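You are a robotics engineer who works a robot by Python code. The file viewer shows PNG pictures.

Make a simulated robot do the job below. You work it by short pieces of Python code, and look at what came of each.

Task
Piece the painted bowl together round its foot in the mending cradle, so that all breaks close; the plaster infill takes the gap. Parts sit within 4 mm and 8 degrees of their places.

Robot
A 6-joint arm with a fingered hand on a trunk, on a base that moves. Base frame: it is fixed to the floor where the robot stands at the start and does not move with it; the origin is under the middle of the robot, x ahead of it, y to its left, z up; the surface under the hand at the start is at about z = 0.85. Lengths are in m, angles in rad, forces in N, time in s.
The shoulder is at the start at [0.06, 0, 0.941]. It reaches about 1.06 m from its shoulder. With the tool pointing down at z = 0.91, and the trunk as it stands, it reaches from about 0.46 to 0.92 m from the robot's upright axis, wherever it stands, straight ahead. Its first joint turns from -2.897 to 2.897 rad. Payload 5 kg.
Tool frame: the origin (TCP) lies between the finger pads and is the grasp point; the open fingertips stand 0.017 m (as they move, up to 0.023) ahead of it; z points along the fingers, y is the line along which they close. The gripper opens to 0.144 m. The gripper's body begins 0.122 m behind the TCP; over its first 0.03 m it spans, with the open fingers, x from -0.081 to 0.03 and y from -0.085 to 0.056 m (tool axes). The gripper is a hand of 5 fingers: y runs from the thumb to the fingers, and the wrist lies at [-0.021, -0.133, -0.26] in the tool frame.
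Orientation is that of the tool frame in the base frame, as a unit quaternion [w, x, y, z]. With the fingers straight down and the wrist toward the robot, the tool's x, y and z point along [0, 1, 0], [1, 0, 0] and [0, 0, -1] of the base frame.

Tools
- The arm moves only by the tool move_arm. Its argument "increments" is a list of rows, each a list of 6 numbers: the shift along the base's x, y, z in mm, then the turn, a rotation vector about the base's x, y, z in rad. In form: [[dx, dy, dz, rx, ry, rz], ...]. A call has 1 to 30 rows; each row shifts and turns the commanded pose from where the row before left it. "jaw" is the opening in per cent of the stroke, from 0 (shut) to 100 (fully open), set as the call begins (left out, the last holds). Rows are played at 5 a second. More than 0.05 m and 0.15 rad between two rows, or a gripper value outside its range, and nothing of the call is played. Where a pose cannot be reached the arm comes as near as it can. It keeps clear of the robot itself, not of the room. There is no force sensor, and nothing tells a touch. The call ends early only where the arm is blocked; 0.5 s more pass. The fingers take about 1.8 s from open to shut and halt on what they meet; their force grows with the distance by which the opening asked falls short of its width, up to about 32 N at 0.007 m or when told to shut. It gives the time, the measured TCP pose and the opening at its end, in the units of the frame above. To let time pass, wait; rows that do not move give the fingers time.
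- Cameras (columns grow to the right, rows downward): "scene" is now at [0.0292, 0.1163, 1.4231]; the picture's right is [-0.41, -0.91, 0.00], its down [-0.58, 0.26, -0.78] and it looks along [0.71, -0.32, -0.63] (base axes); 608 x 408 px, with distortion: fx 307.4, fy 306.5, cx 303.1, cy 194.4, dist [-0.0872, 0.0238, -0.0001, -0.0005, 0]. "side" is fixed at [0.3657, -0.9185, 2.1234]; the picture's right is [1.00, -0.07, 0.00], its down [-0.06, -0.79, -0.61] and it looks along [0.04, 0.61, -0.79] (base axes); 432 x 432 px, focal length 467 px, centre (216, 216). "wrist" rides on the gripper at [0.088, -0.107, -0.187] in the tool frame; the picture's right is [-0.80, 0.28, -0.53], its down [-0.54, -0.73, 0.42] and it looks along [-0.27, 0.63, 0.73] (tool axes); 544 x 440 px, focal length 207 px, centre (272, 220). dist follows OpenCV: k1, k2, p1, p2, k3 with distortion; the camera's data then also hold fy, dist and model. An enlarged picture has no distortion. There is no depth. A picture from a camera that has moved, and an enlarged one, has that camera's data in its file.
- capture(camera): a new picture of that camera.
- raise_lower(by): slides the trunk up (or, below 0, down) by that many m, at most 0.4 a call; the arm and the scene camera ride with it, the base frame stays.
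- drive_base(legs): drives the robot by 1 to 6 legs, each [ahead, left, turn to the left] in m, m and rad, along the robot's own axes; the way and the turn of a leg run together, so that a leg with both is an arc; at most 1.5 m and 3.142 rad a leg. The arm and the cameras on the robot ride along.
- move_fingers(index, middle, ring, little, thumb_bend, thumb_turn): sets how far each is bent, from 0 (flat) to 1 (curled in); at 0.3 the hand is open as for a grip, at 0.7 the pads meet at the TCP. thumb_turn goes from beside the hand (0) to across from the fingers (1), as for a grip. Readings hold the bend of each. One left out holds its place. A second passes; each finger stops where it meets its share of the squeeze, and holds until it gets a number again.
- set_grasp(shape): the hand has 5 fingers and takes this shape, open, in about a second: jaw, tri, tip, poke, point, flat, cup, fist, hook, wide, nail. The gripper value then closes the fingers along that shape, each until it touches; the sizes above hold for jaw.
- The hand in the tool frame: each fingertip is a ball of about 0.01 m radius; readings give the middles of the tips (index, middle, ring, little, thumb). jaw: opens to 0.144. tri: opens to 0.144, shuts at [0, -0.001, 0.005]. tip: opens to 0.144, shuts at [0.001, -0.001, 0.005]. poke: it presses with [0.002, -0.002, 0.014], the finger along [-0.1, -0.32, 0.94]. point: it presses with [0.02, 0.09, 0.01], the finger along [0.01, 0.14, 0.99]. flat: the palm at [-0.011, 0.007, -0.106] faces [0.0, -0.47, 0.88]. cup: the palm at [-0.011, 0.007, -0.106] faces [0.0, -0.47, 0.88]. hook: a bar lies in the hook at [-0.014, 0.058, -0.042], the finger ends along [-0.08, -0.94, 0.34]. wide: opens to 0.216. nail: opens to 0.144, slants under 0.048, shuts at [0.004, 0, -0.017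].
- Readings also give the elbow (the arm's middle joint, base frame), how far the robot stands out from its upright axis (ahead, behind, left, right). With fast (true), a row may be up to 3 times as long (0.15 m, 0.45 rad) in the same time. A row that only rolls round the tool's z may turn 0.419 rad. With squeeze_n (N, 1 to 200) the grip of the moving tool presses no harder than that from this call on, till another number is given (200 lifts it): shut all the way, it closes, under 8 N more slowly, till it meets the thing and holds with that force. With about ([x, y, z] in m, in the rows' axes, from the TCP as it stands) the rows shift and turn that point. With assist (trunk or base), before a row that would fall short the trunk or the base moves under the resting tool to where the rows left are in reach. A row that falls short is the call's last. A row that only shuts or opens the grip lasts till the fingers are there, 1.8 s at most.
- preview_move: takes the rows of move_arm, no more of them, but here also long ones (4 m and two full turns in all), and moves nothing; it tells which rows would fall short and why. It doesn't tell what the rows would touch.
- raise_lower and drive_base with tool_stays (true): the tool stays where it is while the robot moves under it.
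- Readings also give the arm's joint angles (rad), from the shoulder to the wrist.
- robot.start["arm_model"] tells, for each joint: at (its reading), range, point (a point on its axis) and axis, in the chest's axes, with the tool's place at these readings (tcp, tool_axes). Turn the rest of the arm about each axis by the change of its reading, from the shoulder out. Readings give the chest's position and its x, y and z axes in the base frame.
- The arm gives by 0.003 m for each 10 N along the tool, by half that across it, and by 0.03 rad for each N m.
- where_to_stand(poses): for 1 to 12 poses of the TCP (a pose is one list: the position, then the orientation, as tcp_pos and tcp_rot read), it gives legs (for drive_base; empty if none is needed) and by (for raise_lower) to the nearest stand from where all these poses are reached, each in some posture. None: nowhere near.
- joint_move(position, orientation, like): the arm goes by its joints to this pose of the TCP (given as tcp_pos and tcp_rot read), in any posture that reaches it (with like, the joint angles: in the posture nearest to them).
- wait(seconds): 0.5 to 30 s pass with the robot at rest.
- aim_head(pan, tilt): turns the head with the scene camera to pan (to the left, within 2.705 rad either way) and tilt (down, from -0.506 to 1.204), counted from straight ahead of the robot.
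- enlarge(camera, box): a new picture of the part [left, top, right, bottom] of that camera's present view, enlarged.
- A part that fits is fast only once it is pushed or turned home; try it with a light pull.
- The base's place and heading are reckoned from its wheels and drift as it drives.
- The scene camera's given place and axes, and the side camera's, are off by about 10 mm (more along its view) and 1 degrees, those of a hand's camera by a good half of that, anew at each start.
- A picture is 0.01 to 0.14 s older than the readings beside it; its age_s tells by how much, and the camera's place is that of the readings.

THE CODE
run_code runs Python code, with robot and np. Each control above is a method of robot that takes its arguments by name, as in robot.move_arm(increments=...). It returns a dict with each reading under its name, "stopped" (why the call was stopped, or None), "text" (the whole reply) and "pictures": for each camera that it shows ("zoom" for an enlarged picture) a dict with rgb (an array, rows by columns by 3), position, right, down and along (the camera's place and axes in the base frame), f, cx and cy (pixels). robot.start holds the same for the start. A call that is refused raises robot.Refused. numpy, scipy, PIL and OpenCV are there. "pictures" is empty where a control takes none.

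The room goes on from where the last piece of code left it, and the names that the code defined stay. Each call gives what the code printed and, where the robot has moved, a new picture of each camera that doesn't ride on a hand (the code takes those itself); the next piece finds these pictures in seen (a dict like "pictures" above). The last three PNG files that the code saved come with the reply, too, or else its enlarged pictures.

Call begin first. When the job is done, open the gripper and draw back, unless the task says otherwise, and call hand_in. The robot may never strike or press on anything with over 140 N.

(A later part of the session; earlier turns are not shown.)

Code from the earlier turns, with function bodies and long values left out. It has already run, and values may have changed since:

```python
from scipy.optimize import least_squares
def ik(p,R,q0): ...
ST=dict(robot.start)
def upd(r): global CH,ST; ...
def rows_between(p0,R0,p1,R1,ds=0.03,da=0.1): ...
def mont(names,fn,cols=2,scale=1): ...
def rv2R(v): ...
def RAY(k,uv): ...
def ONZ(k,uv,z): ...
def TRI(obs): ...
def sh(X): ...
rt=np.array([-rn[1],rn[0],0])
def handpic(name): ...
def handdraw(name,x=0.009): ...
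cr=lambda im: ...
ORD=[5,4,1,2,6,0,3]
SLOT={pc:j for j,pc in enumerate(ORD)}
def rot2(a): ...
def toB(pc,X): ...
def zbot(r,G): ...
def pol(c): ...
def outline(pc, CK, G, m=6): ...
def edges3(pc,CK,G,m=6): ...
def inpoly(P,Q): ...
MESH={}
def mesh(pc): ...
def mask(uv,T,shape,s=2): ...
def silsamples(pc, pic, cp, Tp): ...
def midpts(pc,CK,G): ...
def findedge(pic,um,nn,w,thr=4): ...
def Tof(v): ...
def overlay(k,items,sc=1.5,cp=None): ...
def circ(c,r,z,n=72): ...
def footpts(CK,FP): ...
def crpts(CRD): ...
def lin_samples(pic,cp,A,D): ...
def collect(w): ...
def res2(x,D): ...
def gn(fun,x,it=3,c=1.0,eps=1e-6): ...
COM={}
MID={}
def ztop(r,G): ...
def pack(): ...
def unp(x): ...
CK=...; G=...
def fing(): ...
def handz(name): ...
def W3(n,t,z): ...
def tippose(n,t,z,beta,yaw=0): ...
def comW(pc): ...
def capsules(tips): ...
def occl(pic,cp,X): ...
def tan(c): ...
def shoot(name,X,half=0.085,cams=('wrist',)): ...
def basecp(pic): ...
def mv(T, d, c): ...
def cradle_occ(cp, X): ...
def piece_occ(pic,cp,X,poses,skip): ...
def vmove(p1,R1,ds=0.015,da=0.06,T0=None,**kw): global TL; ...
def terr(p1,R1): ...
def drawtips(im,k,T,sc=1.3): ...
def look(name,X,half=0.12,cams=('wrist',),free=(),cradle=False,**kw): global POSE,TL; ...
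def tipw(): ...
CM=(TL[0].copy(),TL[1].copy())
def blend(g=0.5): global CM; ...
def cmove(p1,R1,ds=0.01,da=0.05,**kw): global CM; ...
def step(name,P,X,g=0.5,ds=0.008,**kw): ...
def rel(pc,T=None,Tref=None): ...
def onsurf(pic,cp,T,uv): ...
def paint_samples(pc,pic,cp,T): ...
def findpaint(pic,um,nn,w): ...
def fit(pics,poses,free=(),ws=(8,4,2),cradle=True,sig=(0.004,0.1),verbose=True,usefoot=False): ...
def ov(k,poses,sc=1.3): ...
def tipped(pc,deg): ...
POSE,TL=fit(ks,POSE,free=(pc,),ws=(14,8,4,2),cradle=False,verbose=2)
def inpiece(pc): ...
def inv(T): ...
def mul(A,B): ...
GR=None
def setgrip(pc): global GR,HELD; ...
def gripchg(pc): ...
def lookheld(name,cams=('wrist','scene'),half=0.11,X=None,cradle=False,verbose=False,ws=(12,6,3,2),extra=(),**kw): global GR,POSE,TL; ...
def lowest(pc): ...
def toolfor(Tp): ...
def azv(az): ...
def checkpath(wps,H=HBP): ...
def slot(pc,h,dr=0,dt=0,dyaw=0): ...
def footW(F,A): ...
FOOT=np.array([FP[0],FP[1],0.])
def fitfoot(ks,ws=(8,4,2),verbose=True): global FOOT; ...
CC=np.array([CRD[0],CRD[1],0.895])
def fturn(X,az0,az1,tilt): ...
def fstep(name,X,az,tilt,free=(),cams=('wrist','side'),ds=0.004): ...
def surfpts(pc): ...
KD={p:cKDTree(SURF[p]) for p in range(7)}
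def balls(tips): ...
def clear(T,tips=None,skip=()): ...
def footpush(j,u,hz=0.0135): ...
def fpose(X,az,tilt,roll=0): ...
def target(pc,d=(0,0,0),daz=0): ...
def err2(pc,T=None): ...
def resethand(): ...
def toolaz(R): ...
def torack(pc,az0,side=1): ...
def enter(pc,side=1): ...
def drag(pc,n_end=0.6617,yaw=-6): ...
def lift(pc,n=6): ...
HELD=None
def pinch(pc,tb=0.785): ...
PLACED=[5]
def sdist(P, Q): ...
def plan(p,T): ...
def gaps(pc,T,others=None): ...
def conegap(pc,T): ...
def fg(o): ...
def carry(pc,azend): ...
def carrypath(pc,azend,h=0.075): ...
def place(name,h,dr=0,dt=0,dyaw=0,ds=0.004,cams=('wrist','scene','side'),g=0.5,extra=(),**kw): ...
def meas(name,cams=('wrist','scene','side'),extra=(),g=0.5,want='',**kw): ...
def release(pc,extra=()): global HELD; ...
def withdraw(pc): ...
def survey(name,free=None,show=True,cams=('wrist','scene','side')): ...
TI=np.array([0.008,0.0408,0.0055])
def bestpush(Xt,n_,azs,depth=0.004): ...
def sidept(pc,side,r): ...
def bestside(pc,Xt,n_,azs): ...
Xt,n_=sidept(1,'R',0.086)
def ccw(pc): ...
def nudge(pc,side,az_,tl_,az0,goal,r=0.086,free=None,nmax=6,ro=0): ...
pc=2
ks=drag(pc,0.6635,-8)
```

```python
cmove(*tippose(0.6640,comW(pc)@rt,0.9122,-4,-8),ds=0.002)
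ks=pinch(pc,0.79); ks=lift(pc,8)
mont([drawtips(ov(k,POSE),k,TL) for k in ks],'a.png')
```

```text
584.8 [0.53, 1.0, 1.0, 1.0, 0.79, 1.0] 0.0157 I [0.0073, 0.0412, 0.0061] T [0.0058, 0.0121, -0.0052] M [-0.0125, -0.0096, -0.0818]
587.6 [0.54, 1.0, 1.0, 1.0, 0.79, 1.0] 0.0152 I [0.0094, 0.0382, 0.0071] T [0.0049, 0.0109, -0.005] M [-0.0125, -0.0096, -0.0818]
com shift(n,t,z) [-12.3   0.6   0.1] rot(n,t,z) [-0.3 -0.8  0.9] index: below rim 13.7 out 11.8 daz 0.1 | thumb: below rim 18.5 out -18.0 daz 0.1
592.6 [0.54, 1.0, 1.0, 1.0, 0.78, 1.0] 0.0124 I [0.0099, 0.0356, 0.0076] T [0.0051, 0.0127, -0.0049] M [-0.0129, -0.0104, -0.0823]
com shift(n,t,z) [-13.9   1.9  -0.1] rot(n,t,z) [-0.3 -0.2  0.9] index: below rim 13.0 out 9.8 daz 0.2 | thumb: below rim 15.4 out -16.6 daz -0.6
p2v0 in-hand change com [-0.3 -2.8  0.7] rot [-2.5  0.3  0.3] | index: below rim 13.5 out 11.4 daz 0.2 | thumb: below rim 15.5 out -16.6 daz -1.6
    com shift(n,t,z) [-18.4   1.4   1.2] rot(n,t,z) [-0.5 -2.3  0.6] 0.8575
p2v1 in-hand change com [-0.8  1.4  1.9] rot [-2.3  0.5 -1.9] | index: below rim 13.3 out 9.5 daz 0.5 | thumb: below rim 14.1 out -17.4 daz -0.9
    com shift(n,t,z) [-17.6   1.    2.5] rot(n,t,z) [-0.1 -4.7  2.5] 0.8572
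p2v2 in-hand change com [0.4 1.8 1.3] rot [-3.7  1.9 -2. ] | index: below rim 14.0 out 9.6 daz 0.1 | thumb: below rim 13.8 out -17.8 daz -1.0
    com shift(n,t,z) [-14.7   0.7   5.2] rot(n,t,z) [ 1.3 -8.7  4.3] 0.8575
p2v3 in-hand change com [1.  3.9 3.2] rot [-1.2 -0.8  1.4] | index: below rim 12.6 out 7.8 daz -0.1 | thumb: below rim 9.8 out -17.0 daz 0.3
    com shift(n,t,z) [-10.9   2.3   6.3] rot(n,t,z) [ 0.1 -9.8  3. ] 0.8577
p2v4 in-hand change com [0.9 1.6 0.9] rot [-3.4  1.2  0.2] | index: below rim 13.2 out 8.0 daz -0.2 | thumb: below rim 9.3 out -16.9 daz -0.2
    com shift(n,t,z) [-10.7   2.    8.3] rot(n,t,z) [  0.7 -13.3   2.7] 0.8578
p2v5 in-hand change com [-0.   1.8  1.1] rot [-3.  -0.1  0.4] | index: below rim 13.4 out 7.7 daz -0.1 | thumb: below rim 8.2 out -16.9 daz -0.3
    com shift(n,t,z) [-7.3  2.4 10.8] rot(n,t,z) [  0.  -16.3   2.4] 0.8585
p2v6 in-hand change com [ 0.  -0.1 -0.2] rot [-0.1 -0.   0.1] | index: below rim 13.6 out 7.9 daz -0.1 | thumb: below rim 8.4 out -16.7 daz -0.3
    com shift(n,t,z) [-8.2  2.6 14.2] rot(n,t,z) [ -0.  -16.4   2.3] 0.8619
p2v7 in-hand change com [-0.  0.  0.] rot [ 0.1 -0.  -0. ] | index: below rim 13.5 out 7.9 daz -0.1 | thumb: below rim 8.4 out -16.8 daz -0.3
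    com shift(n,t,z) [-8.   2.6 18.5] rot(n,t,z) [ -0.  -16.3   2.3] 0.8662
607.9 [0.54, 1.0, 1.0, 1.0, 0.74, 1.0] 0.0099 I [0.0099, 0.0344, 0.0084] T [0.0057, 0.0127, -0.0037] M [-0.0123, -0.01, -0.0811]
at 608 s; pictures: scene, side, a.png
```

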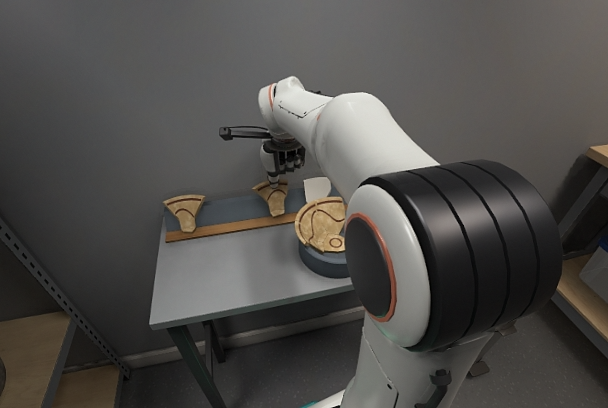

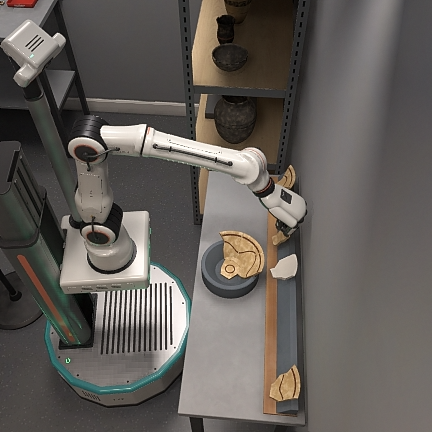

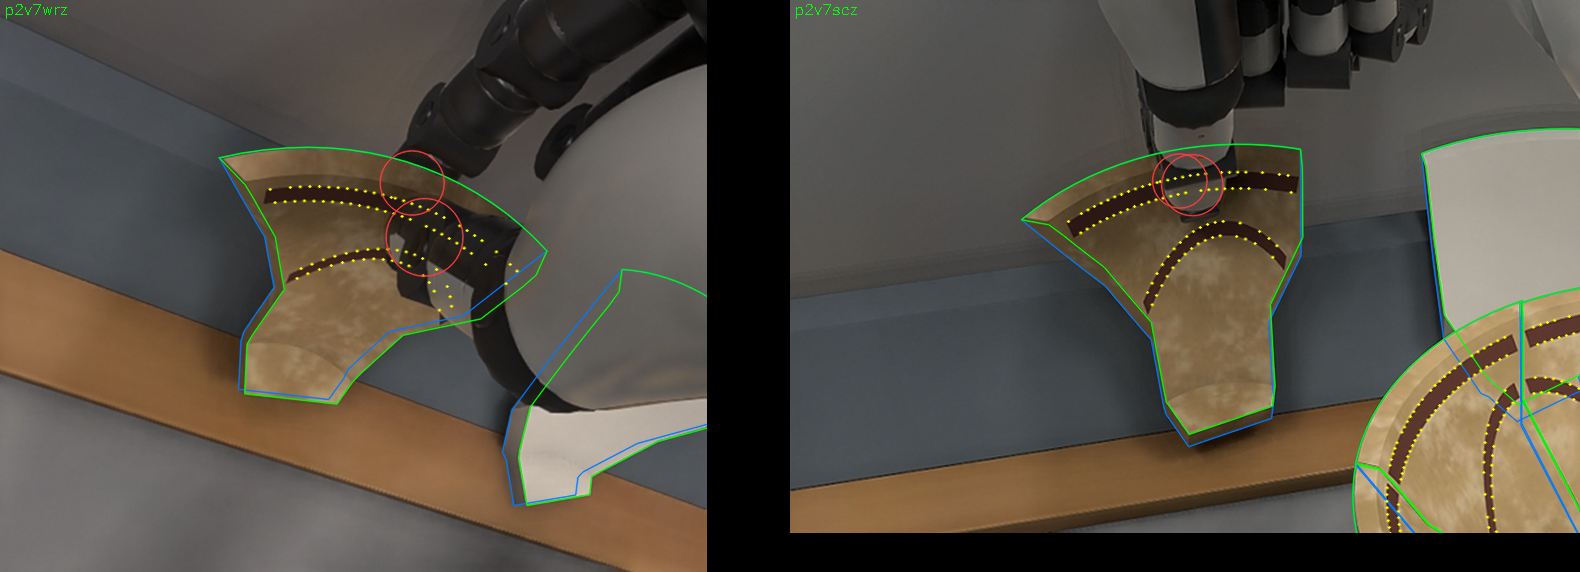

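```python
def heldclear(wps):
    p,R=CM; best=(9,None); V=MESH[HELD][0]; hb=(99,None)
    for p1,R1 in wps:
        for row in rows_between(p,R,p1,R1,0.008,0.08):
            p=p+np.array(row[:3])/1000;R=rv2R(row[3:])@R; T=mul((p,R),GR); W=V@T[1].T+T[0]
            for o,(t,Ro) in POSE.items():
                if o==HELD: continue
                d=KD[o].query((W-t)@Ro)[0].min()
                if d<best[0]: best=(round(float(d),4),o)
            for k,v in clear((p,R),skip=(HELD,)).items():
                if v[0]<hb[0]: hb=(float(v[0]),k,v[1])
    print('held piece clearance',best,'hand',hb); return best[0],hb[0]
assert heldclear(carrypath(pc,MID[pc],0.085))[0]>0.008
for dr,dt in ((0,0),(0.001,-0.001),(0.002,-0.002)): print(dr,dt,fg(gaps(pc,slot(pc,0.006,dr,dt))),round(conegap(pc,slot(pc,0.006,dr,dt)),1))
ks=carry(pc,MID[pc])
ks=place('q2b',0.03,0.002,-0.0015,ds=0.01)
ks=place('q2c',0.015,0.002,-0.0015)
mont([drawtips(ov(k,POSE),k,TL) for k in ks],'a.png')
```

```text
held piece clearance (0.0159, 4) hand (90.2, 'cradle', 'idx')
0 0 {'foot': 0.5, 1: -0.7} 6.0
0.001 -0.001 {'foot': 1.4, 1: 0.5} 4.4
0.002 -0.002 {'foot': 2.2, 1: 1.5} 2.7
path: ik err 0.0 max joint step 0.07 wall 0.007 min q2 -0.13 end q [ 0.4519 -0.0153  0.      1.627  -0.7679  1.6674  0.4457]
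{'cradle': (np.float64(7.0), 'idx')}
p2z in-hand change com [-0.  -0.2 -0.3] rot [-0.  -0.1  0.1] | index: below rim 13.8 out 8.2 daz -0.1 | thumb: below rim 8.6 out -16.5 daz -0.4
q2awrz/2:52:0.20 q2awrzP/2:38:0.18 q2awrz/cr:28:0.11 q2ascz/2:50:0.32 q2asczP/2:58:0.15 q2ascz/cr:5:0.01 q2asiz/cr:48:0.07
 cam corr wrist [ 0.1 -0.8 -0.7] [-0.03  0.02 -0.02] sd [0.14 0.14 0.3 ]
 piece 2 sd [0.11 0.12 0.14] [0.21 0.17 0.2 ]
q2a in-hand change com [ 0.2  0.2 -0. ] rot [-0.5  0.1 -0. ] | index: below rim 14.0 out 8.3 daz -0.2 | thumb: below rim 9.5 out -15.9 daz -0.4
pc2 d(rad,ccw,z) [-0.5 -1.2 85.8] rot(rad,ccw,z) [-0.2 -0.3 -0. ] max 86.1
616.6 [0.54, 1.0, 1.0, 1.0, 0.74, 1.0] 0.0099 I [0.0099, 0.0344, 0.0084] T [0.0058, 0.0128, -0.0028] M [-0.0123, -0.01, -0.0811]
q2b in-hand change com [-0.   0.1  0.2] rot [-0.  -0.   0.1] | index: below rim 13.8 out 8.2 daz -0.2 | thumb: below rim 9.2 out -16.1 daz -0.4
   want [ 2.  -1.5 30. ] pc2 d(rad,ccw,z) [ 2.  -1.  28.9] rot(rad,ccw,z) [ 0.1 -0.  -0. ] max 29.1 gaps {'foot': 2.4, 1: 0.5} cone 26.2
q2c in-hand change com [ 0.  -0.  -0.2] rot [-0.2 -0.1 -0. ] | index: below rim 14.0 out 8.3 daz -0.2 | thumb: below rim 9.4 out -15.9 daz -0.4
   want [ 2.  -1.5 15. ] pc2 d(rad,ccw,z) [ 2.3 -0.3 14.2] rot(rad,ccw,z) [ 0.  -0.1  0. ] max 14.4 gaps {'foot': 2.8, 1: -0.2} cone 11.4
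at 620 s; pictures: scene, side, a.png
```

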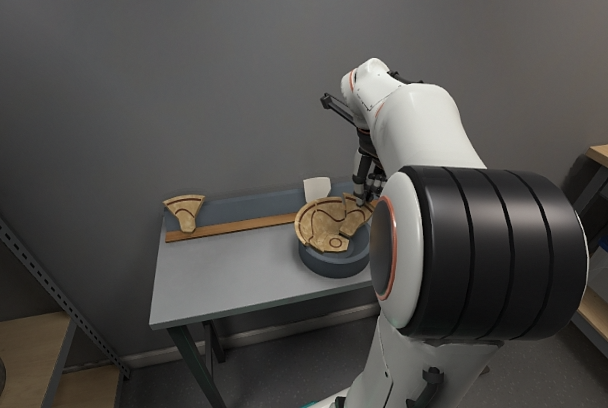

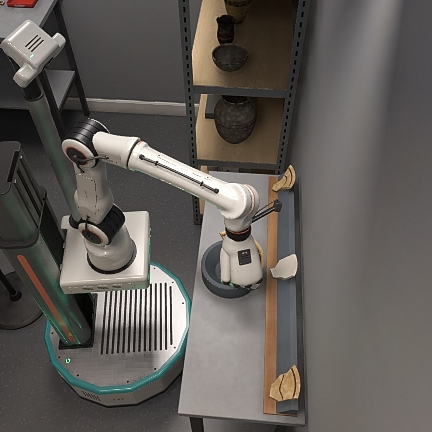

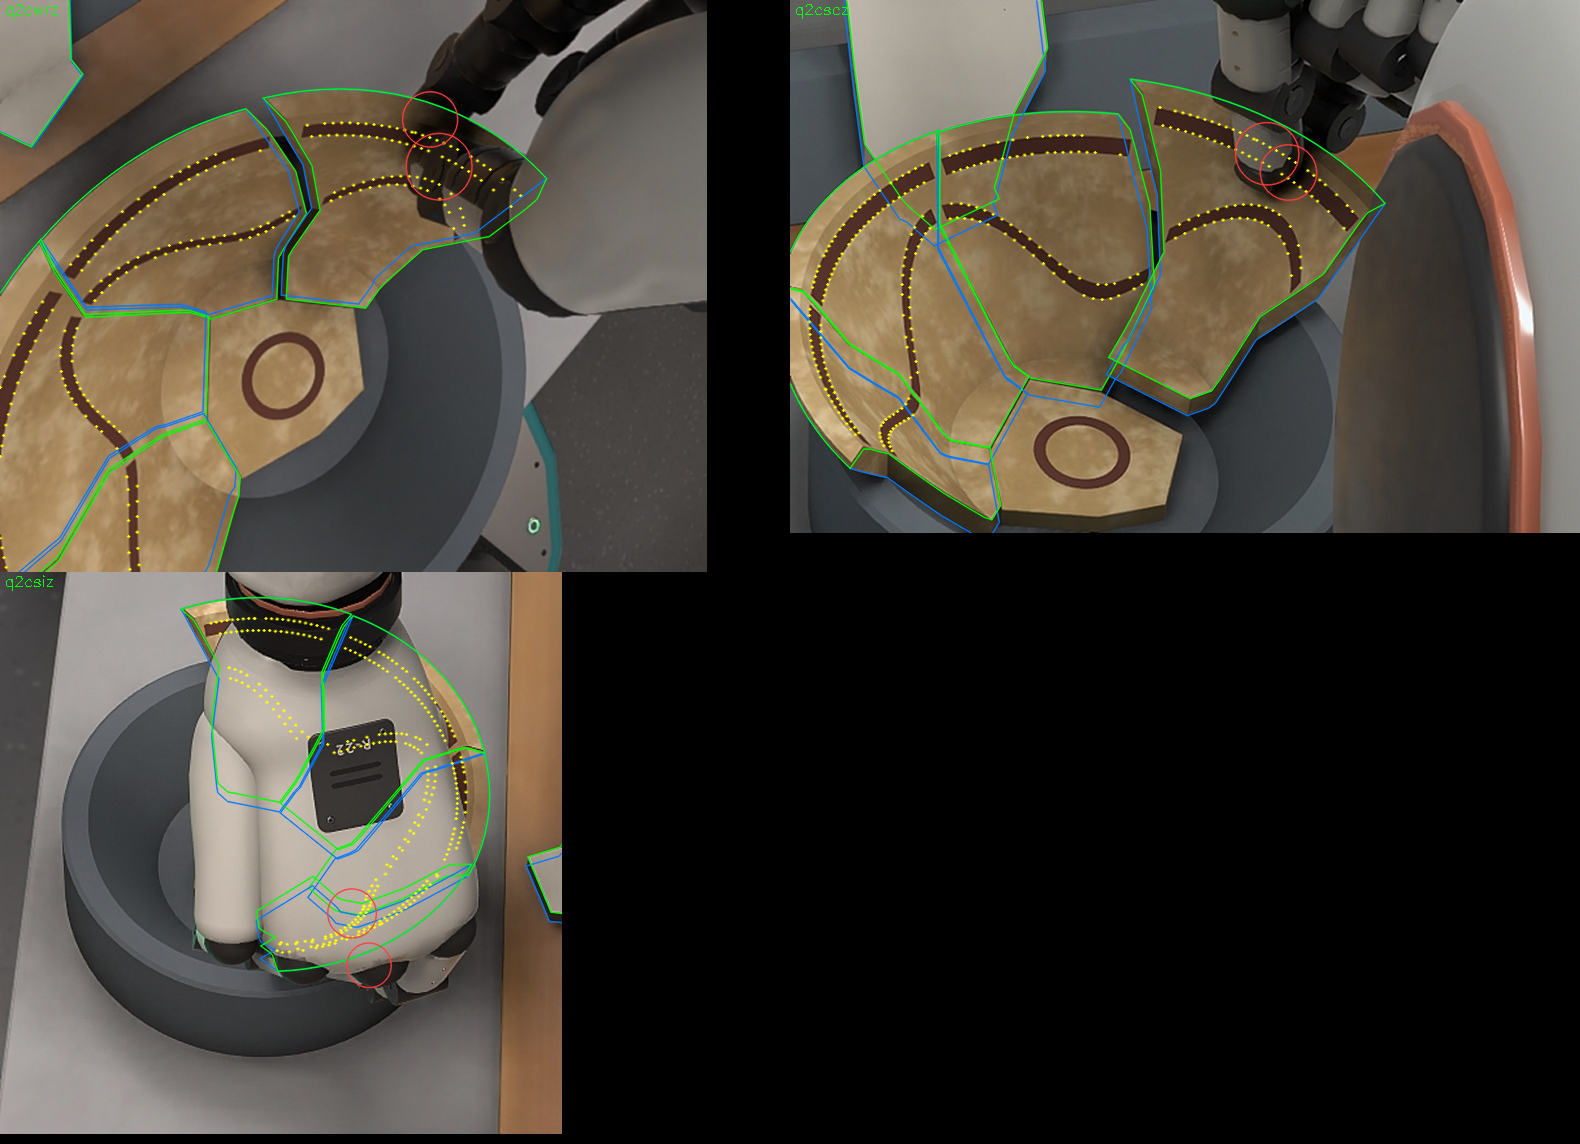

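```python
def crack3(j):
    P=pol(CK[j]); Q=np.vstack([P[k]+(P[k+1]-P[k])*u for k in range(4) for u in (0.25,0.75)]); r=np.linalg.norm(Q,axis=1)
    return np.c_[Q,(ztop(r,G)+zbot(r,G))/2]
def snug(pc):
    j=SLOT[pc]; terms=[]
    for jj,o in ((j,ORD[j-1]),((j+1)%7,ORD[(j+1)%7])):
        if o in PLACED: c=crack3(jj); terms.append((c,c@POSE[o][1].T+POSE[o][0],1))
    c=np.c_[pol(CK[[j,(j+1)%7],0]),[0.004]*2]; terms.append((c,footW(FOOT,c),1))
    def f(x):
        T=slot(pc,0,*x); return np.concatenate([((c@T[1].T+T[0])-w)[:,:2].ravel()*k*1000 for c,w,k in terms]+[[x[0]*2000]])
    s=least_squares(f,[0,0,0],x_scale=[1e-3,1e-3,1]); print('snug dr,dt mm',(s.x[:2]*1000).round(1),'yaw',s.x[2].round(1),'rms',np.std(s.fun).round(2),fg(gaps(pc,slot(pc,0,*s.x)))); return s.x
sr,st,sy=snug(pc)
ks=place('q2d',0.013,sr+0.002,st-0.002,sy)
ks=place('q2e',0.006,sr+0.002,st-0.0016,sy,ds=0.002)
upd(robot.move_arm(increments=[[0]*6],squeeze_n=8)); upd(robot.wait(seconds=2)); fing()
ks=meas('q2f',extra=(1,)); fitfoot(ks)
mont([drawtips(ov(k,POSE),k,TL) for k in ks[:2]],'a.png')
```

```text
snug dr,dt mm [ 0.2 -0.3] yaw 0.9 rms 0.32 {'foot': 0.3, 1: 0.1}
q2d in-hand change com [-0.  -0.  -0.1] rot [-0.  0. -0.] | index: below rim 14.1 out 8.4 daz -0.2 | thumb: below rim 9.5 out -15.8 daz -0.4
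   want [ 2.1603 -2.3281 13.    ] pc2 d(rad,ccw,z) [ 2.6 -1.9 13. ] rot(rad,ccw,z) [-0.  -0.   0.9] max 13.6 gaps {'foot': 2.5, 1: 1.9} cone 8.4
q2e in-hand change com [ 0. -0.  0.] rot [-0. -0.  0.] | index: below rim 14.1 out 8.4 daz -0.2 | thumb: below rim 9.5 out -15.8 daz -0.5
   want [ 2.1603 -1.9281  6.    ] pc2 d(rad,ccw,z) [ 2.  -2.4  6.3] rot(rad,ccw,z) [-0.1 -0.   0.9] max 7.4 gaps {'foot': 1.8, 1: 2.4} cone 2.1
625.7 [0.56, 1.0, 1.0, 1.0, 0.76, 1.0] 0.0112 I [0.0095, 0.0314, 0.0092] T [0.0035, 0.0098, -0.005] M [-0.0141, -0.0101, -0.0812]
q2f in-hand change com [-1.3 -3.  -1. ] rot [ 1.   2.5 -7.4] | index: below rim 15.7 out 8.8 daz -0.7 | thumb: below rim 8.5 out -16.7 daz 0.1
   want  pc2 d(rad,ccw,z) [-0.7 -3.2  8.4] rot(rad,ccw,z) [5.1 0.3 6.9] max 15.9 gaps {'foot': -2.5, 1: -3.5} cone 0.6
        pc1 d(rad,ccw,z) [-0.6 -0.1 -0.1] rot(rad,ccw,z) [-0.8  0.8  0.5] max 1.5
foot d [-1.19 -0.3 ] |1.2| toward az -166 yaw -0.6  n=[('e', 18), ('r', 45), ('r', 46)] res 0.08
at 626 s; pictures: scene, side, a.png
```

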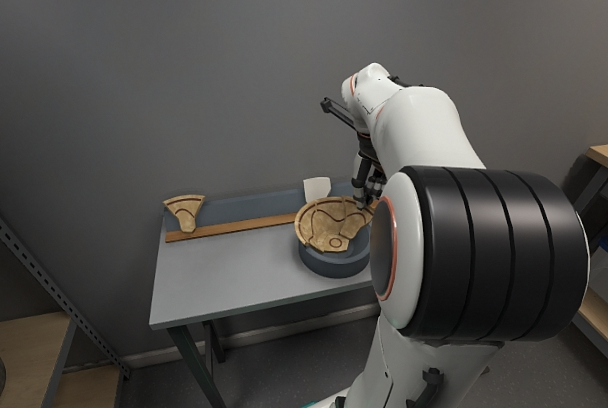

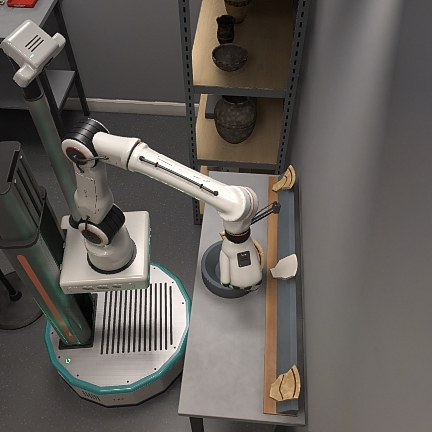

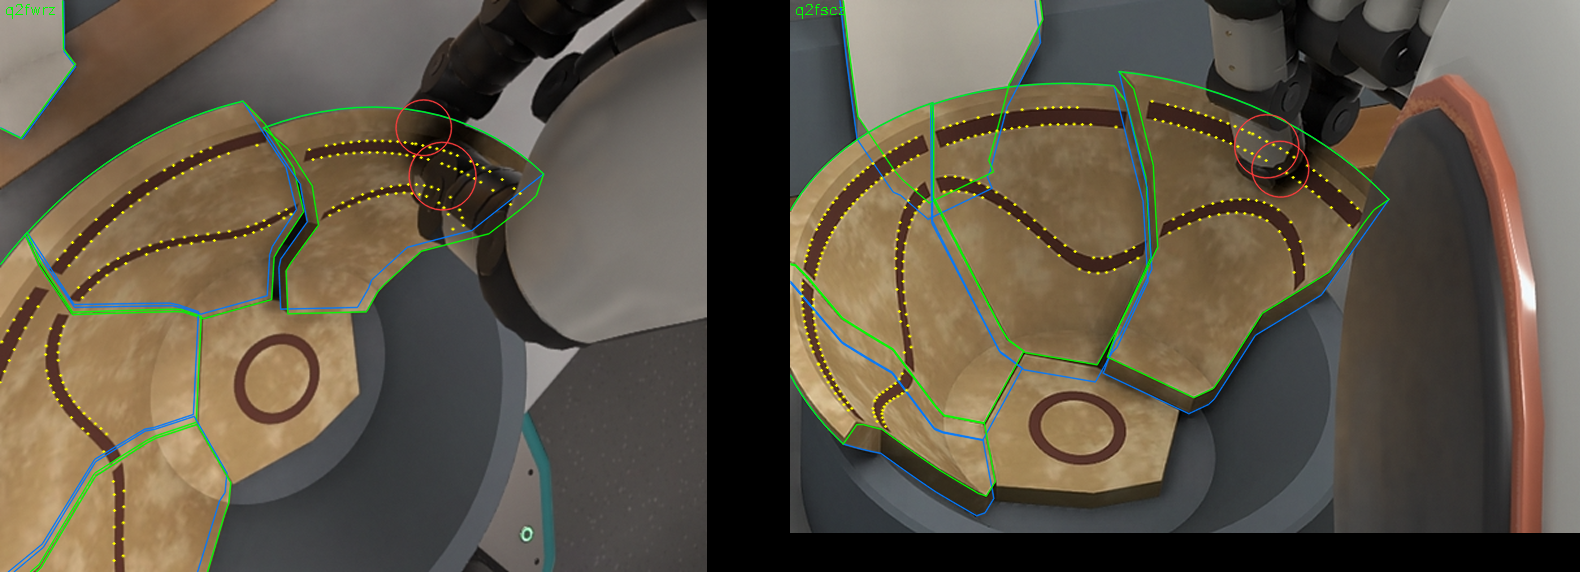

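```python
cmove(CM[0]+[0,0,0.007],CM[1],ds=0.002); upd(robot.wait(seconds=0.5)); ks=meas('q2g')
ks=place('q2h',0.016,sr+0.002,st-0.002,sy,ds=0.002)
ks=place('q2i',0.013,sr+0.0018,st-0.0018,sy,ds=0.002); fing()
mont([drawtips(ov(k,POSE),k,TL) for k in ks[:2]],'a.png')
```

```text
q2g in-hand change com [-0.3  0.1  0. ] rot [-0.3 -0.5 -0.1] | index: below rim 15.7 out 8.9 daz -0.7 | thumb: below rim 8.4 out -16.6 daz 0.1
   want  pc2 d(rad,ccw,z) [-0.1 -3.1 14.4] rot(rad,ccw,z) [4.6 0.2 7.2] max 20.7 gaps {'foot': -2.1, 1: -3.6} cone 6.1
q2h in-hand change com [0.3 0.  0.4] rot [0.2 0.6 0.7] | index: below rim 15.3 out 8.6 daz -0.5 | thumb: below rim 8.0 out -16.9 daz 0.2
   want [ 2.1603 -2.3281 16.    ] pc2 d(rad,ccw,z) [ 3.1 -1.6 16.1] rot(rad,ccw,z) [0.5 0.  0.2] max 17.0 gaps {'foot': 3.2, 1: 0.9} cone 11.6
q2i in-hand change com [0. 0. 0.] rot [-0.1 -0.1  0.1] | index: below rim 15.3 out 8.6 daz -0.6 | thumb: below rim 8.0 out -16.9 daz 0.1
   want [ 1.9603 -2.1281 13.    ] pc2 d(rad,ccw,z) [ 2.8 -1.1 12.7] rot(rad,ccw,z) [ 0.  -0.3  0.6] max 13.2 gaps {'foot': 3.0, 1: 0.9} cone 8.2
629.8 [0.56, 1.0, 1.0, 1.0, 0.76, 1.0] 0.0111 I [0.0095, 0.0314, 0.0092] T [0.0035, 0.0098, -0.005] M [-0.0141, -0.0101, -0.0812]
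at 630 s; pictures: scene, side, a.png
```

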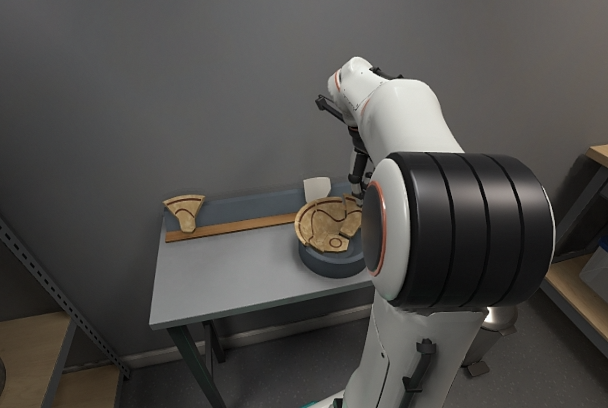

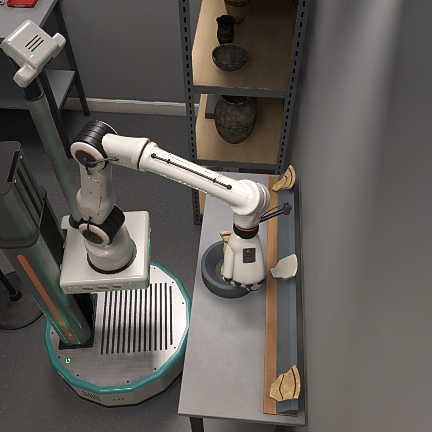

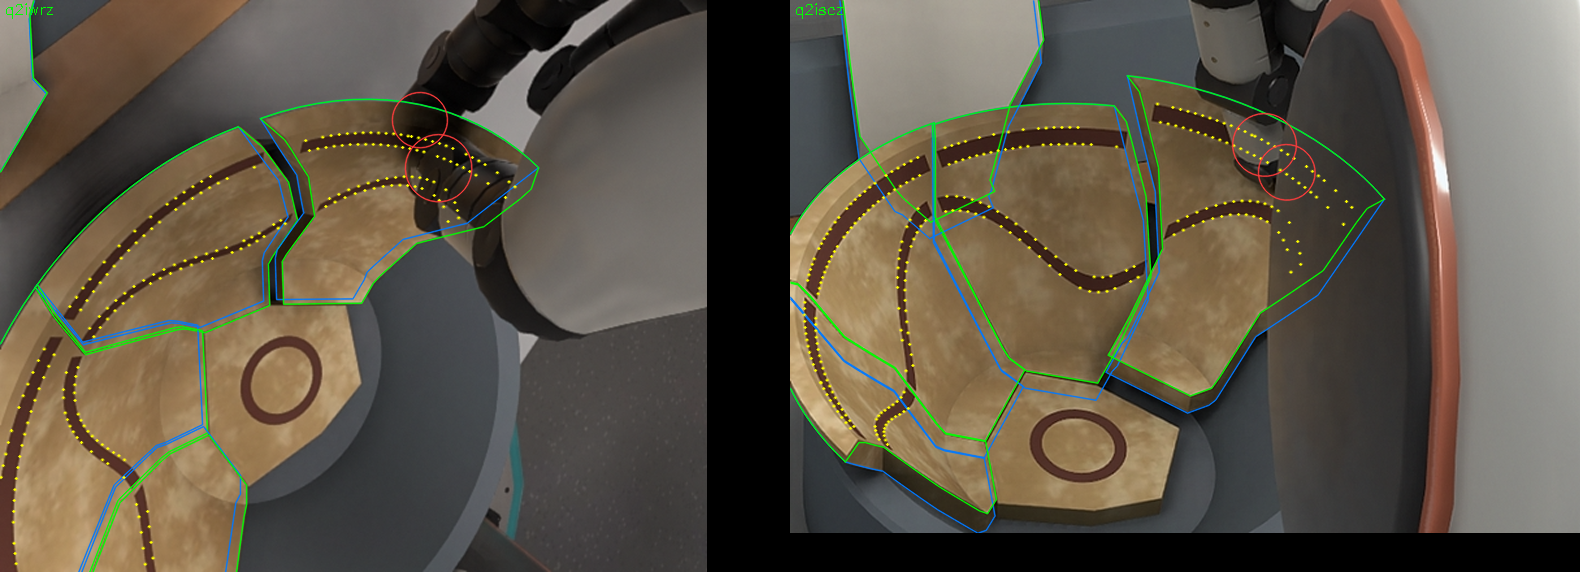

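```python
ks=place('q2j',0.006,sr+0.0016,st-0.0015,sy,ds=0.002)
ks=place('q2k',0.0025,sr+0.0008,st-0.0005,sy,ds=0.001)
ks=place('q2l',0.0006,sr+0.0001,st+0.0001,sy,ds=0.001,extra=(1,))
ks=release(pc,(1,4))
mont([drawtips(ov(k,POSE),k,TL) for k in ks[:2]],'a.png')
```

```text
q2j in-hand change com [ 0.4 -0.2  0.3] rot [ 0.4 -0.2 -0.5] | index: below rim 14.9 out 8.3 daz -1.0 | thumb: below rim 7.8 out -17.2 daz -0.3
   want [ 1.7603 -1.8281  6.    ] pc2 d(rad,ccw,z) [ 0.8 -1.7  6.1] rot(rad,ccw,z) [-0.   0.2  1.5] max 6.9 gaps {'foot': 0.4, 1: 1.1} cone 3.5
q2k in-hand change com [-0.3  0.2 -0.1] rot [-0.3  0.1  0.5] | index: below rim 15.0 out 8.5 daz -0.6 | thumb: below rim 7.8 out -17.0 daz -0.0
   want [ 0.9603 -0.8281  2.5   ] pc2 d(rad,ccw,z) [ 1.2 -0.9  3.4] rot(rad,ccw,z) [-0.2 -0.2  0.5] max 4.0 gaps {'foot': 1.4, 1: 0.6} cone 1.1
q2l in-hand change com [ 0.1 -0.2  0. ] rot [ 0.4 -0.2 -0.2] | index: below rim 14.9 out 8.4 daz -0.8 | thumb: below rim 7.8 out -17.1 daz -0.1
   want [ 0.2603 -0.2281  0.6   ] pc2 d(rad,ccw,z) [-0.1 -0.2  0.3] rot(rad,ccw,z) [-0.2  0.3  0.7] max 1.1 gaps {'foot': -0.1, 1: -0.3} cone 0.3
        pc1 d(rad,ccw,z) [-0.5 -0.2 -0.2] rot(rad,ccw,z) [-0.7  1.2  0.7] max 1.7
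637.0 [0.46, 1.0, 1.0, 1.0, 0.71, 1.0] 0.0487 I [0.0081, 0.053, 0.0062] T [0.0004, -0.0104, 0.0038] M [-0.013, -0.0099, -0.0811]
foot d [-1.19 -0.3 ] |1.2| toward az -166 yaw -0.6  n=[('e', 18), ('r', 43), ('r', 42), ('e', 4)] res 0.09
pc2 d(rad,ccw,z) [-0.1 -0.6 -0.4] rot(rad,ccw,z) [-0.2  0.8  0.2] max 1.2 {'foot': -0.3, 1: -0.2}
pc1 d(rad,ccw,z) [-0.5 -0.1 -0.3] rot(rad,ccw,z) [-0.8  1.1  0.7] max 1.6 {'foot': 0.0, 4: -0.4, 2: -0.2}
pc4 d(rad,ccw,z) [-0.4 -0.2 -0.5] rot(rad,ccw,z) [0.1 0.6 0. ] max 0.9 {'foot': 0.4, 5: -0.1, 1: -0.4}
index: below rim 4.6 out 26.1 daz -4.0 | thumb: below rim 21.6 out -34.7 daz 3.1 {'cradle': (np.float64(20.0), 'idx'), 1: (np.float64(27.8), 'th'), 2: (np.float64(16.3), 'idx')}
at 637 s; pictures: scene, side, a.png
```

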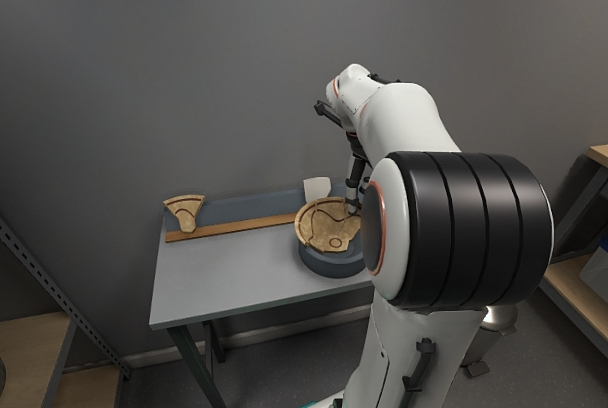

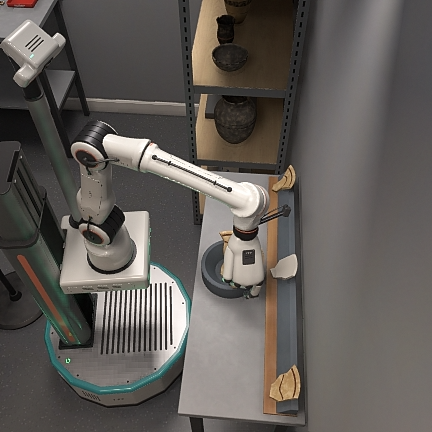

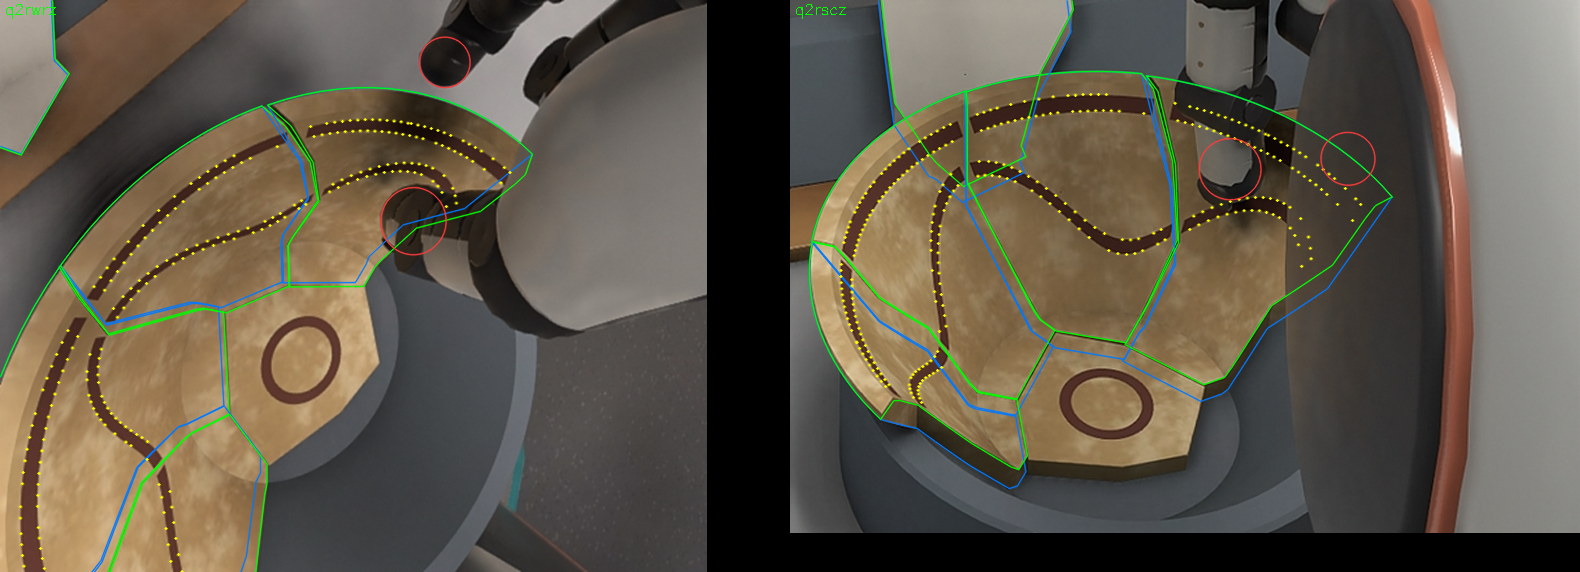

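```python
withdraw(pc); ks=survey('s2'); resethand()
az_now=toolaz(CM[1]); print(az_now)
pc=6
torack(pc,az_now); ks=enter(pc); ks=drag(pc,0.6635,-8)
mont([drawtips(ov(k,POSE),k,TL) for k in ks],'a.png')
```

```text
foot d [-1.25 -0.25] |1.3| toward az -169 yaw -0.6  n=[('e', 18), ('r', 45), ('r', 46), ('e', 5), ('r', 26)] res 0.11
pc5 d(rad,ccw,z) [-0.5  0.1 -0.2] rot(rad,ccw,z) [-0.6  0.5 -0.4] max 0.9 {'foot': -0.1, 4: 0.4}
pc4 d(rad,ccw,z) [-0.2 -0.5 -0.7] rot(rad,ccw,z) [-0.3 -0.  -0.2] max 1.0 {'foot': 0.9, 5: 0.4, 1: -0.8}
pc1 d(rad,ccw,z) [-0.6 -0.  -0.2] rot(rad,ccw,z) [-0.7  0.8  0.6] max 1.4 {'foot': 0.1, 4: -0.8, 2: 0.0}
pc2 d(rad,ccw,z) [-0.2 -0.9 -0.2] rot(rad,ccw,z) [-0.   0.5  0.1] max 1.1 {'foot': -0.1, 1: 0.0}
652.3 [0.53, 1.0, 1.0, 1.0, 0.6, 1.0] 0.0562 I [0.0083, 0.041, 0.0052] T [0.0001, -0.0288, 0.0044] M [-0.0135, -0.0106, -0.0822]
-83.77859873986286
path: ik err 0.0 max joint step 0.14 wall 0.015 min q2 -0.07 end q [ 1.0469  0.4076  0.      1.4242  0.6679  1.0207 -1.6324]
hover [ 0.6644 -0.4131  0.9769]
p6b tip [ 0.6798 -0.4108  0.9536] err mm [ 0.8  1.2 -1.4] deg [-0.18 -0.23 -0.27]
p6d tip [ 0.6821 -0.4118  0.9408] err mm [ 0.9  0.3 -1.2] deg [ 0.03 -0.14  0.27]
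p6e tip [ 0.6825 -0.4117  0.9271] err mm [ 1.3  0.3 -0.9] deg [ 0.2  -0.33  0.24]
p6f tip [ 0.679  -0.4139  0.9141] err mm [0.5 0.3 0.3] deg [-0.06  0.08 -0.23]
p6h tip [ 0.6791 -0.4426  0.9137] err mm [-0.4 -0.6  0.5] deg [-0.11  0.1  -0.2 ]
com shift(n,t,z) [-0.5 -0.1 -0.2] rot(n,t,z) [-0.1 -0.2  0.1] index: below rim 8.7 out 14.5 daz 0.0 | thumb: below rim 57.6 out -34.2 daz -12.1
664.2 [0.53, 1.0, 1.0, 1.0, 0.6, 1.0] 0.0554 I [0.0083, 0.041, 0.0052] T [0.0001, -0.0288, 0.0044] M [-0.0135, -0.0106, -0.0822]
[ 0.6743 -0.4417  0.9129] com shift(n,t,z) [-3.2 -0.6 -0.1] rot(n,t,z) [-0.  -0.4  0.3] index: below rim 11.6 out 13.4 daz 1.3 | thumb: below rim 57.9 out -37.2 daz -10.9
[ 0.6702 -0.4414  0.914 ] com shift(n,t,z) [-6.5 -0.3 -0.1] rot(n,t,z) [-0.3  0.4  0.1] index: below rim 9.3 out 13.2 daz 1.0 | thumb: below rim 54.8 out -42.0 daz -6.4
[ 0.6659 -0.4417  0.9139] com shift(n,t,z) [-10.4   0.5   0.8] rot(n,t,z) [-0.  -0.2 -0. ] index: below rim 11.8 out 14.0 daz 0.6 | thumb: below rim 52.3 out -44.5 daz -2.7
p6i3wrz/6:38:0.13 p6i3wrzP/6:64:0.10 p6i3scz/6:40:0.25 p6i3sczP/6:67:0.44 p6i3siz/6:14:0.11
 cam corr wrist [ 0.  -0.2  0.3] [-0.    0.    0.01] sd [0.49 0.5  0.62]
 piece 6 sd [0.52 0.5  0.66] [0.3  0.35 0.32]
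[ 0.6631 -0.4408  0.9126] com shift(n,t,z) [-12.7   1.    1. ] rot(n,t,z) [-0.1 -1.4  0.4] index: below rim 14.6 out 12.1 daz 0.1 | thumb: below rim 49.5 out -46.5 daz 4.0
671.0 [0.54, 1.0, 1.0, 1.0, 0.6, 1.0] 0.0542 I [0.0077, 0.039, 0.0055] T [0.0001, -0.0288, 0.0044] M [-0.0135, -0.0106, -0.0822]
at 671 s; pictures: scene, side, a.png
```

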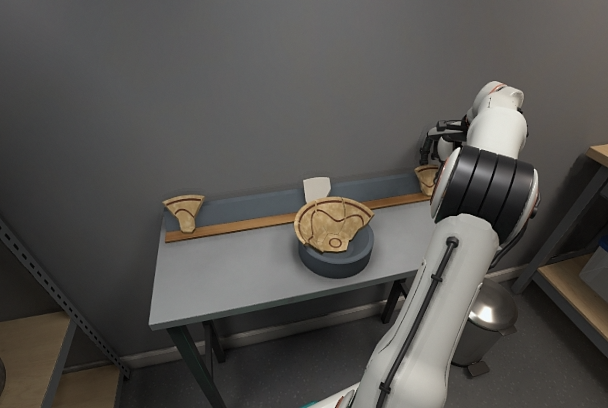

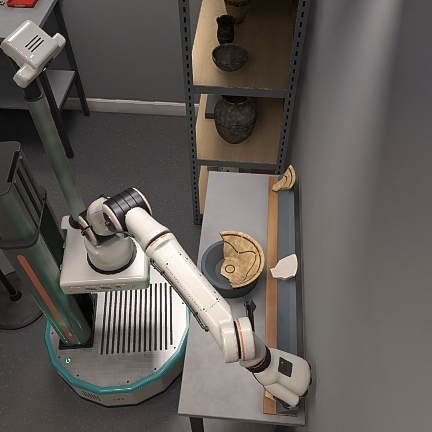

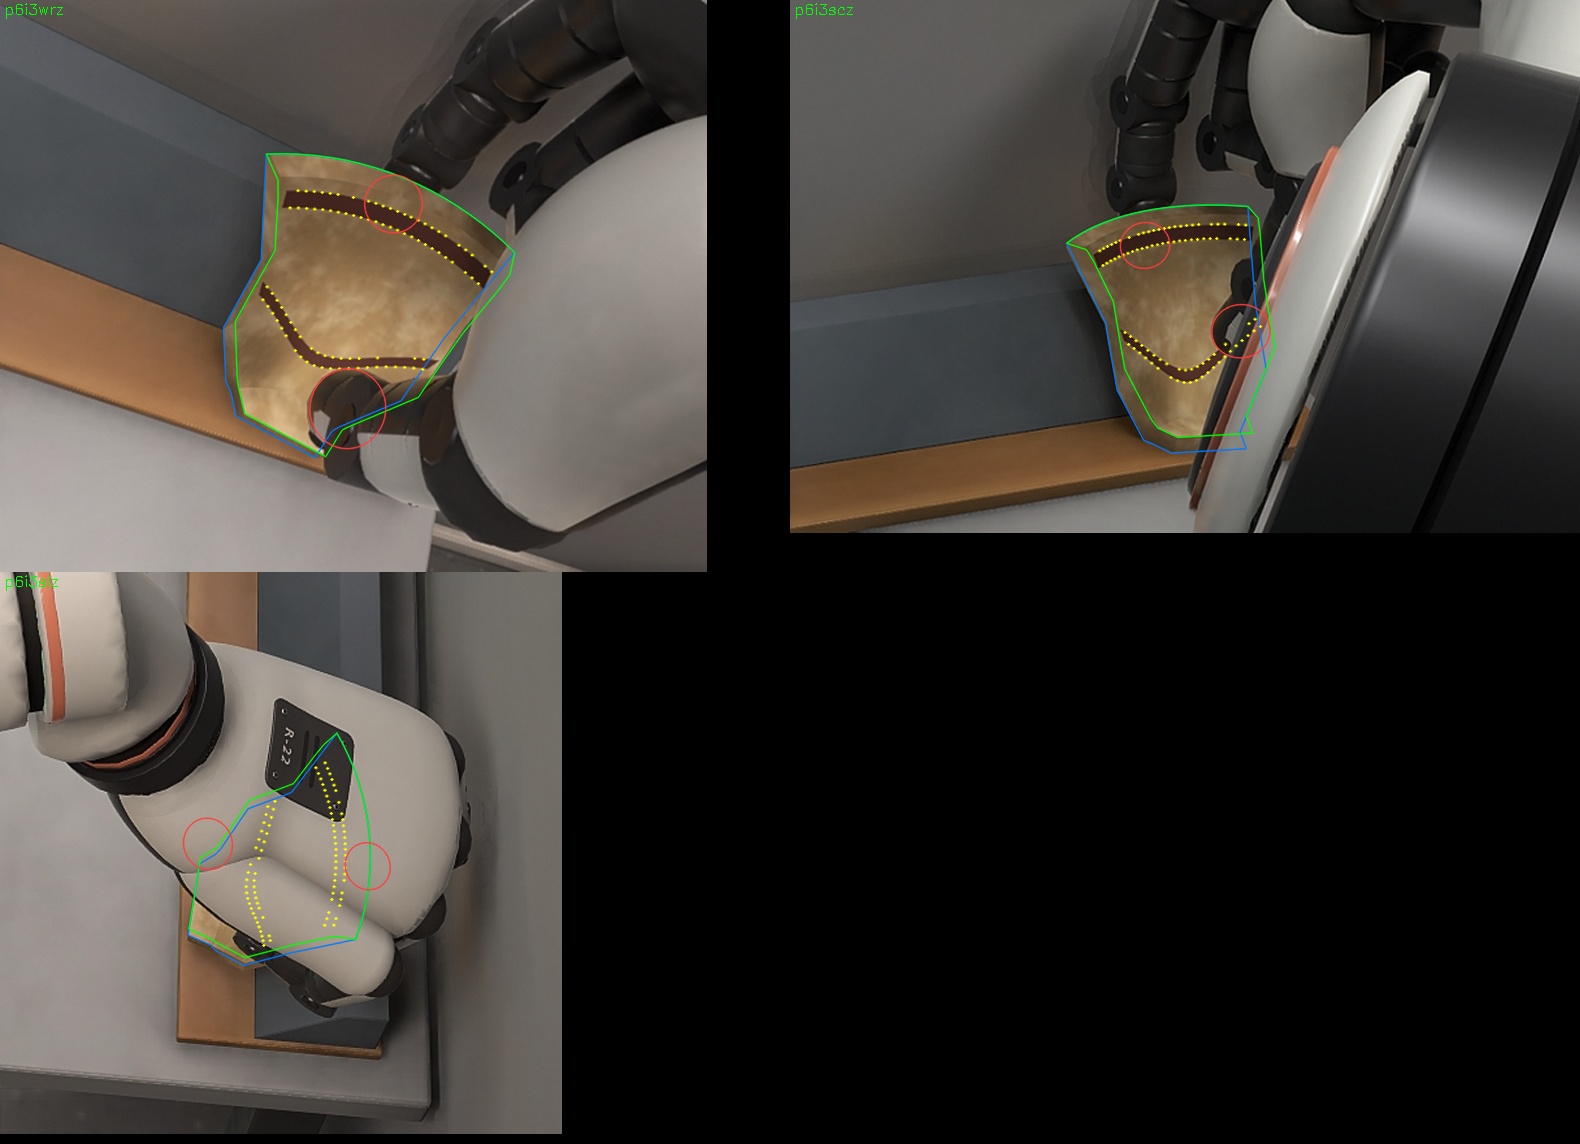

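```python
cmove(*tippose(0.6638,comW(pc)@rt,0.9124,-4,-8),ds=0.002)
ks=pinch(pc,0.79); ks=lift(pc,8)
mont([drawtips(ov(k,POSE),k,TL) for k in ks],'a.png')
```

```text
676.3 [0.53, 1.0, 1.0, 1.0, 0.78, 1.0] 0.0153 I [0.0102, 0.0405, 0.0068] T [0.0055, 0.0136, -0.006] M [-0.0139, -0.0089, -0.0824]
679.2 [0.54, 1.0, 1.0, 1.0, 0.78, 1.0] 0.0151 I [0.0093, 0.038, 0.0072] T [0.0043, 0.0099, -0.0041] M [-0.0139, -0.0089, -0.0824]
com shift(n,t,z) [-13.5   1.2   0.9] rot(n,t,z) [-0.1 -1.   1. ] index: below rim 14.2 out 12.5 daz -0.0 | thumb: below rim 19.8 out -17.6 daz -0.6
683.9 [0.54, 1.0, 1.0, 1.0, 0.79, 1.0] 0.0129 I [0.0104, 0.0357, 0.0075] T [0.005, 0.0123, -0.0046] M [-0.0139, -0.0089, -0.0824]
com shift(n,t,z) [-15.4   1.9   1. ] rot(n,t,z) [-0.3 -1.3  2. ] index: below rim 14.1 out 11.6 daz 0.0 | thumb: below rim 16.5 out -15.1 daz -1.1
p6v0 in-hand change com [-1.6 -8.6 -0.3] rot [-4.5  0.5 -1.4] | index: below rim 18.0 out 11.4 daz -0.1 | thumb: below rim 13.1 out -16.8 daz -1.7
    com shift(n,t,z) [-24.2   0.3   2.5] rot(n,t,z) [-0.2 -5.5  3.3] 0.8573
p6v1 in-hand change com [-1.1 -6.7  2.4] rot [-8.5  0.7 -3.3] | index: below rim 19.2 out 9.0 daz 0.5 | thumb: below rim 4.9 out -16.5 daz -1.1
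    com shift(n,t,z) [-30.8   0.6   6.2] rot(n,t,z) [ -0.5 -14.    6.5] 0.8567
p6v2 in-hand change com [-0.4  0.8  0.5] rot [-1.5 -0.  -1.6] | index: below rim 19.3 out 9.0 daz 0.4 | thumb: below rim 5.5 out -17.5 daz -0.5
    com shift(n,t,z) [-30.    0.5   8.9] rot(n,t,z) [ -0.5 -15.6   8.2] 0.8587
p6v3 in-hand change com [ 0.1 -0.2 -0.5] rot [-0.2  0.  -0.1] | index: below rim 19.7 out 9.4 daz 0.2 | thumb: below rim 5.9 out -17.0 daz -0.6
    com shift(n,t,z) [-30.7   1.3  13.9] rot(n,t,z) [ -0.5 -15.8   8.2] 0.8637
692.0 [0.68, 1.0, 1.0, 1.0, 0.6, 1.0] 0.0154 I [0.0092, 0.0103, 0.0067] T [0.0032, -0.0099, -0.0144] M [-0.0139, -0.0089, -0.0824]
at 692 s; pictures: scene, side, a.png
```

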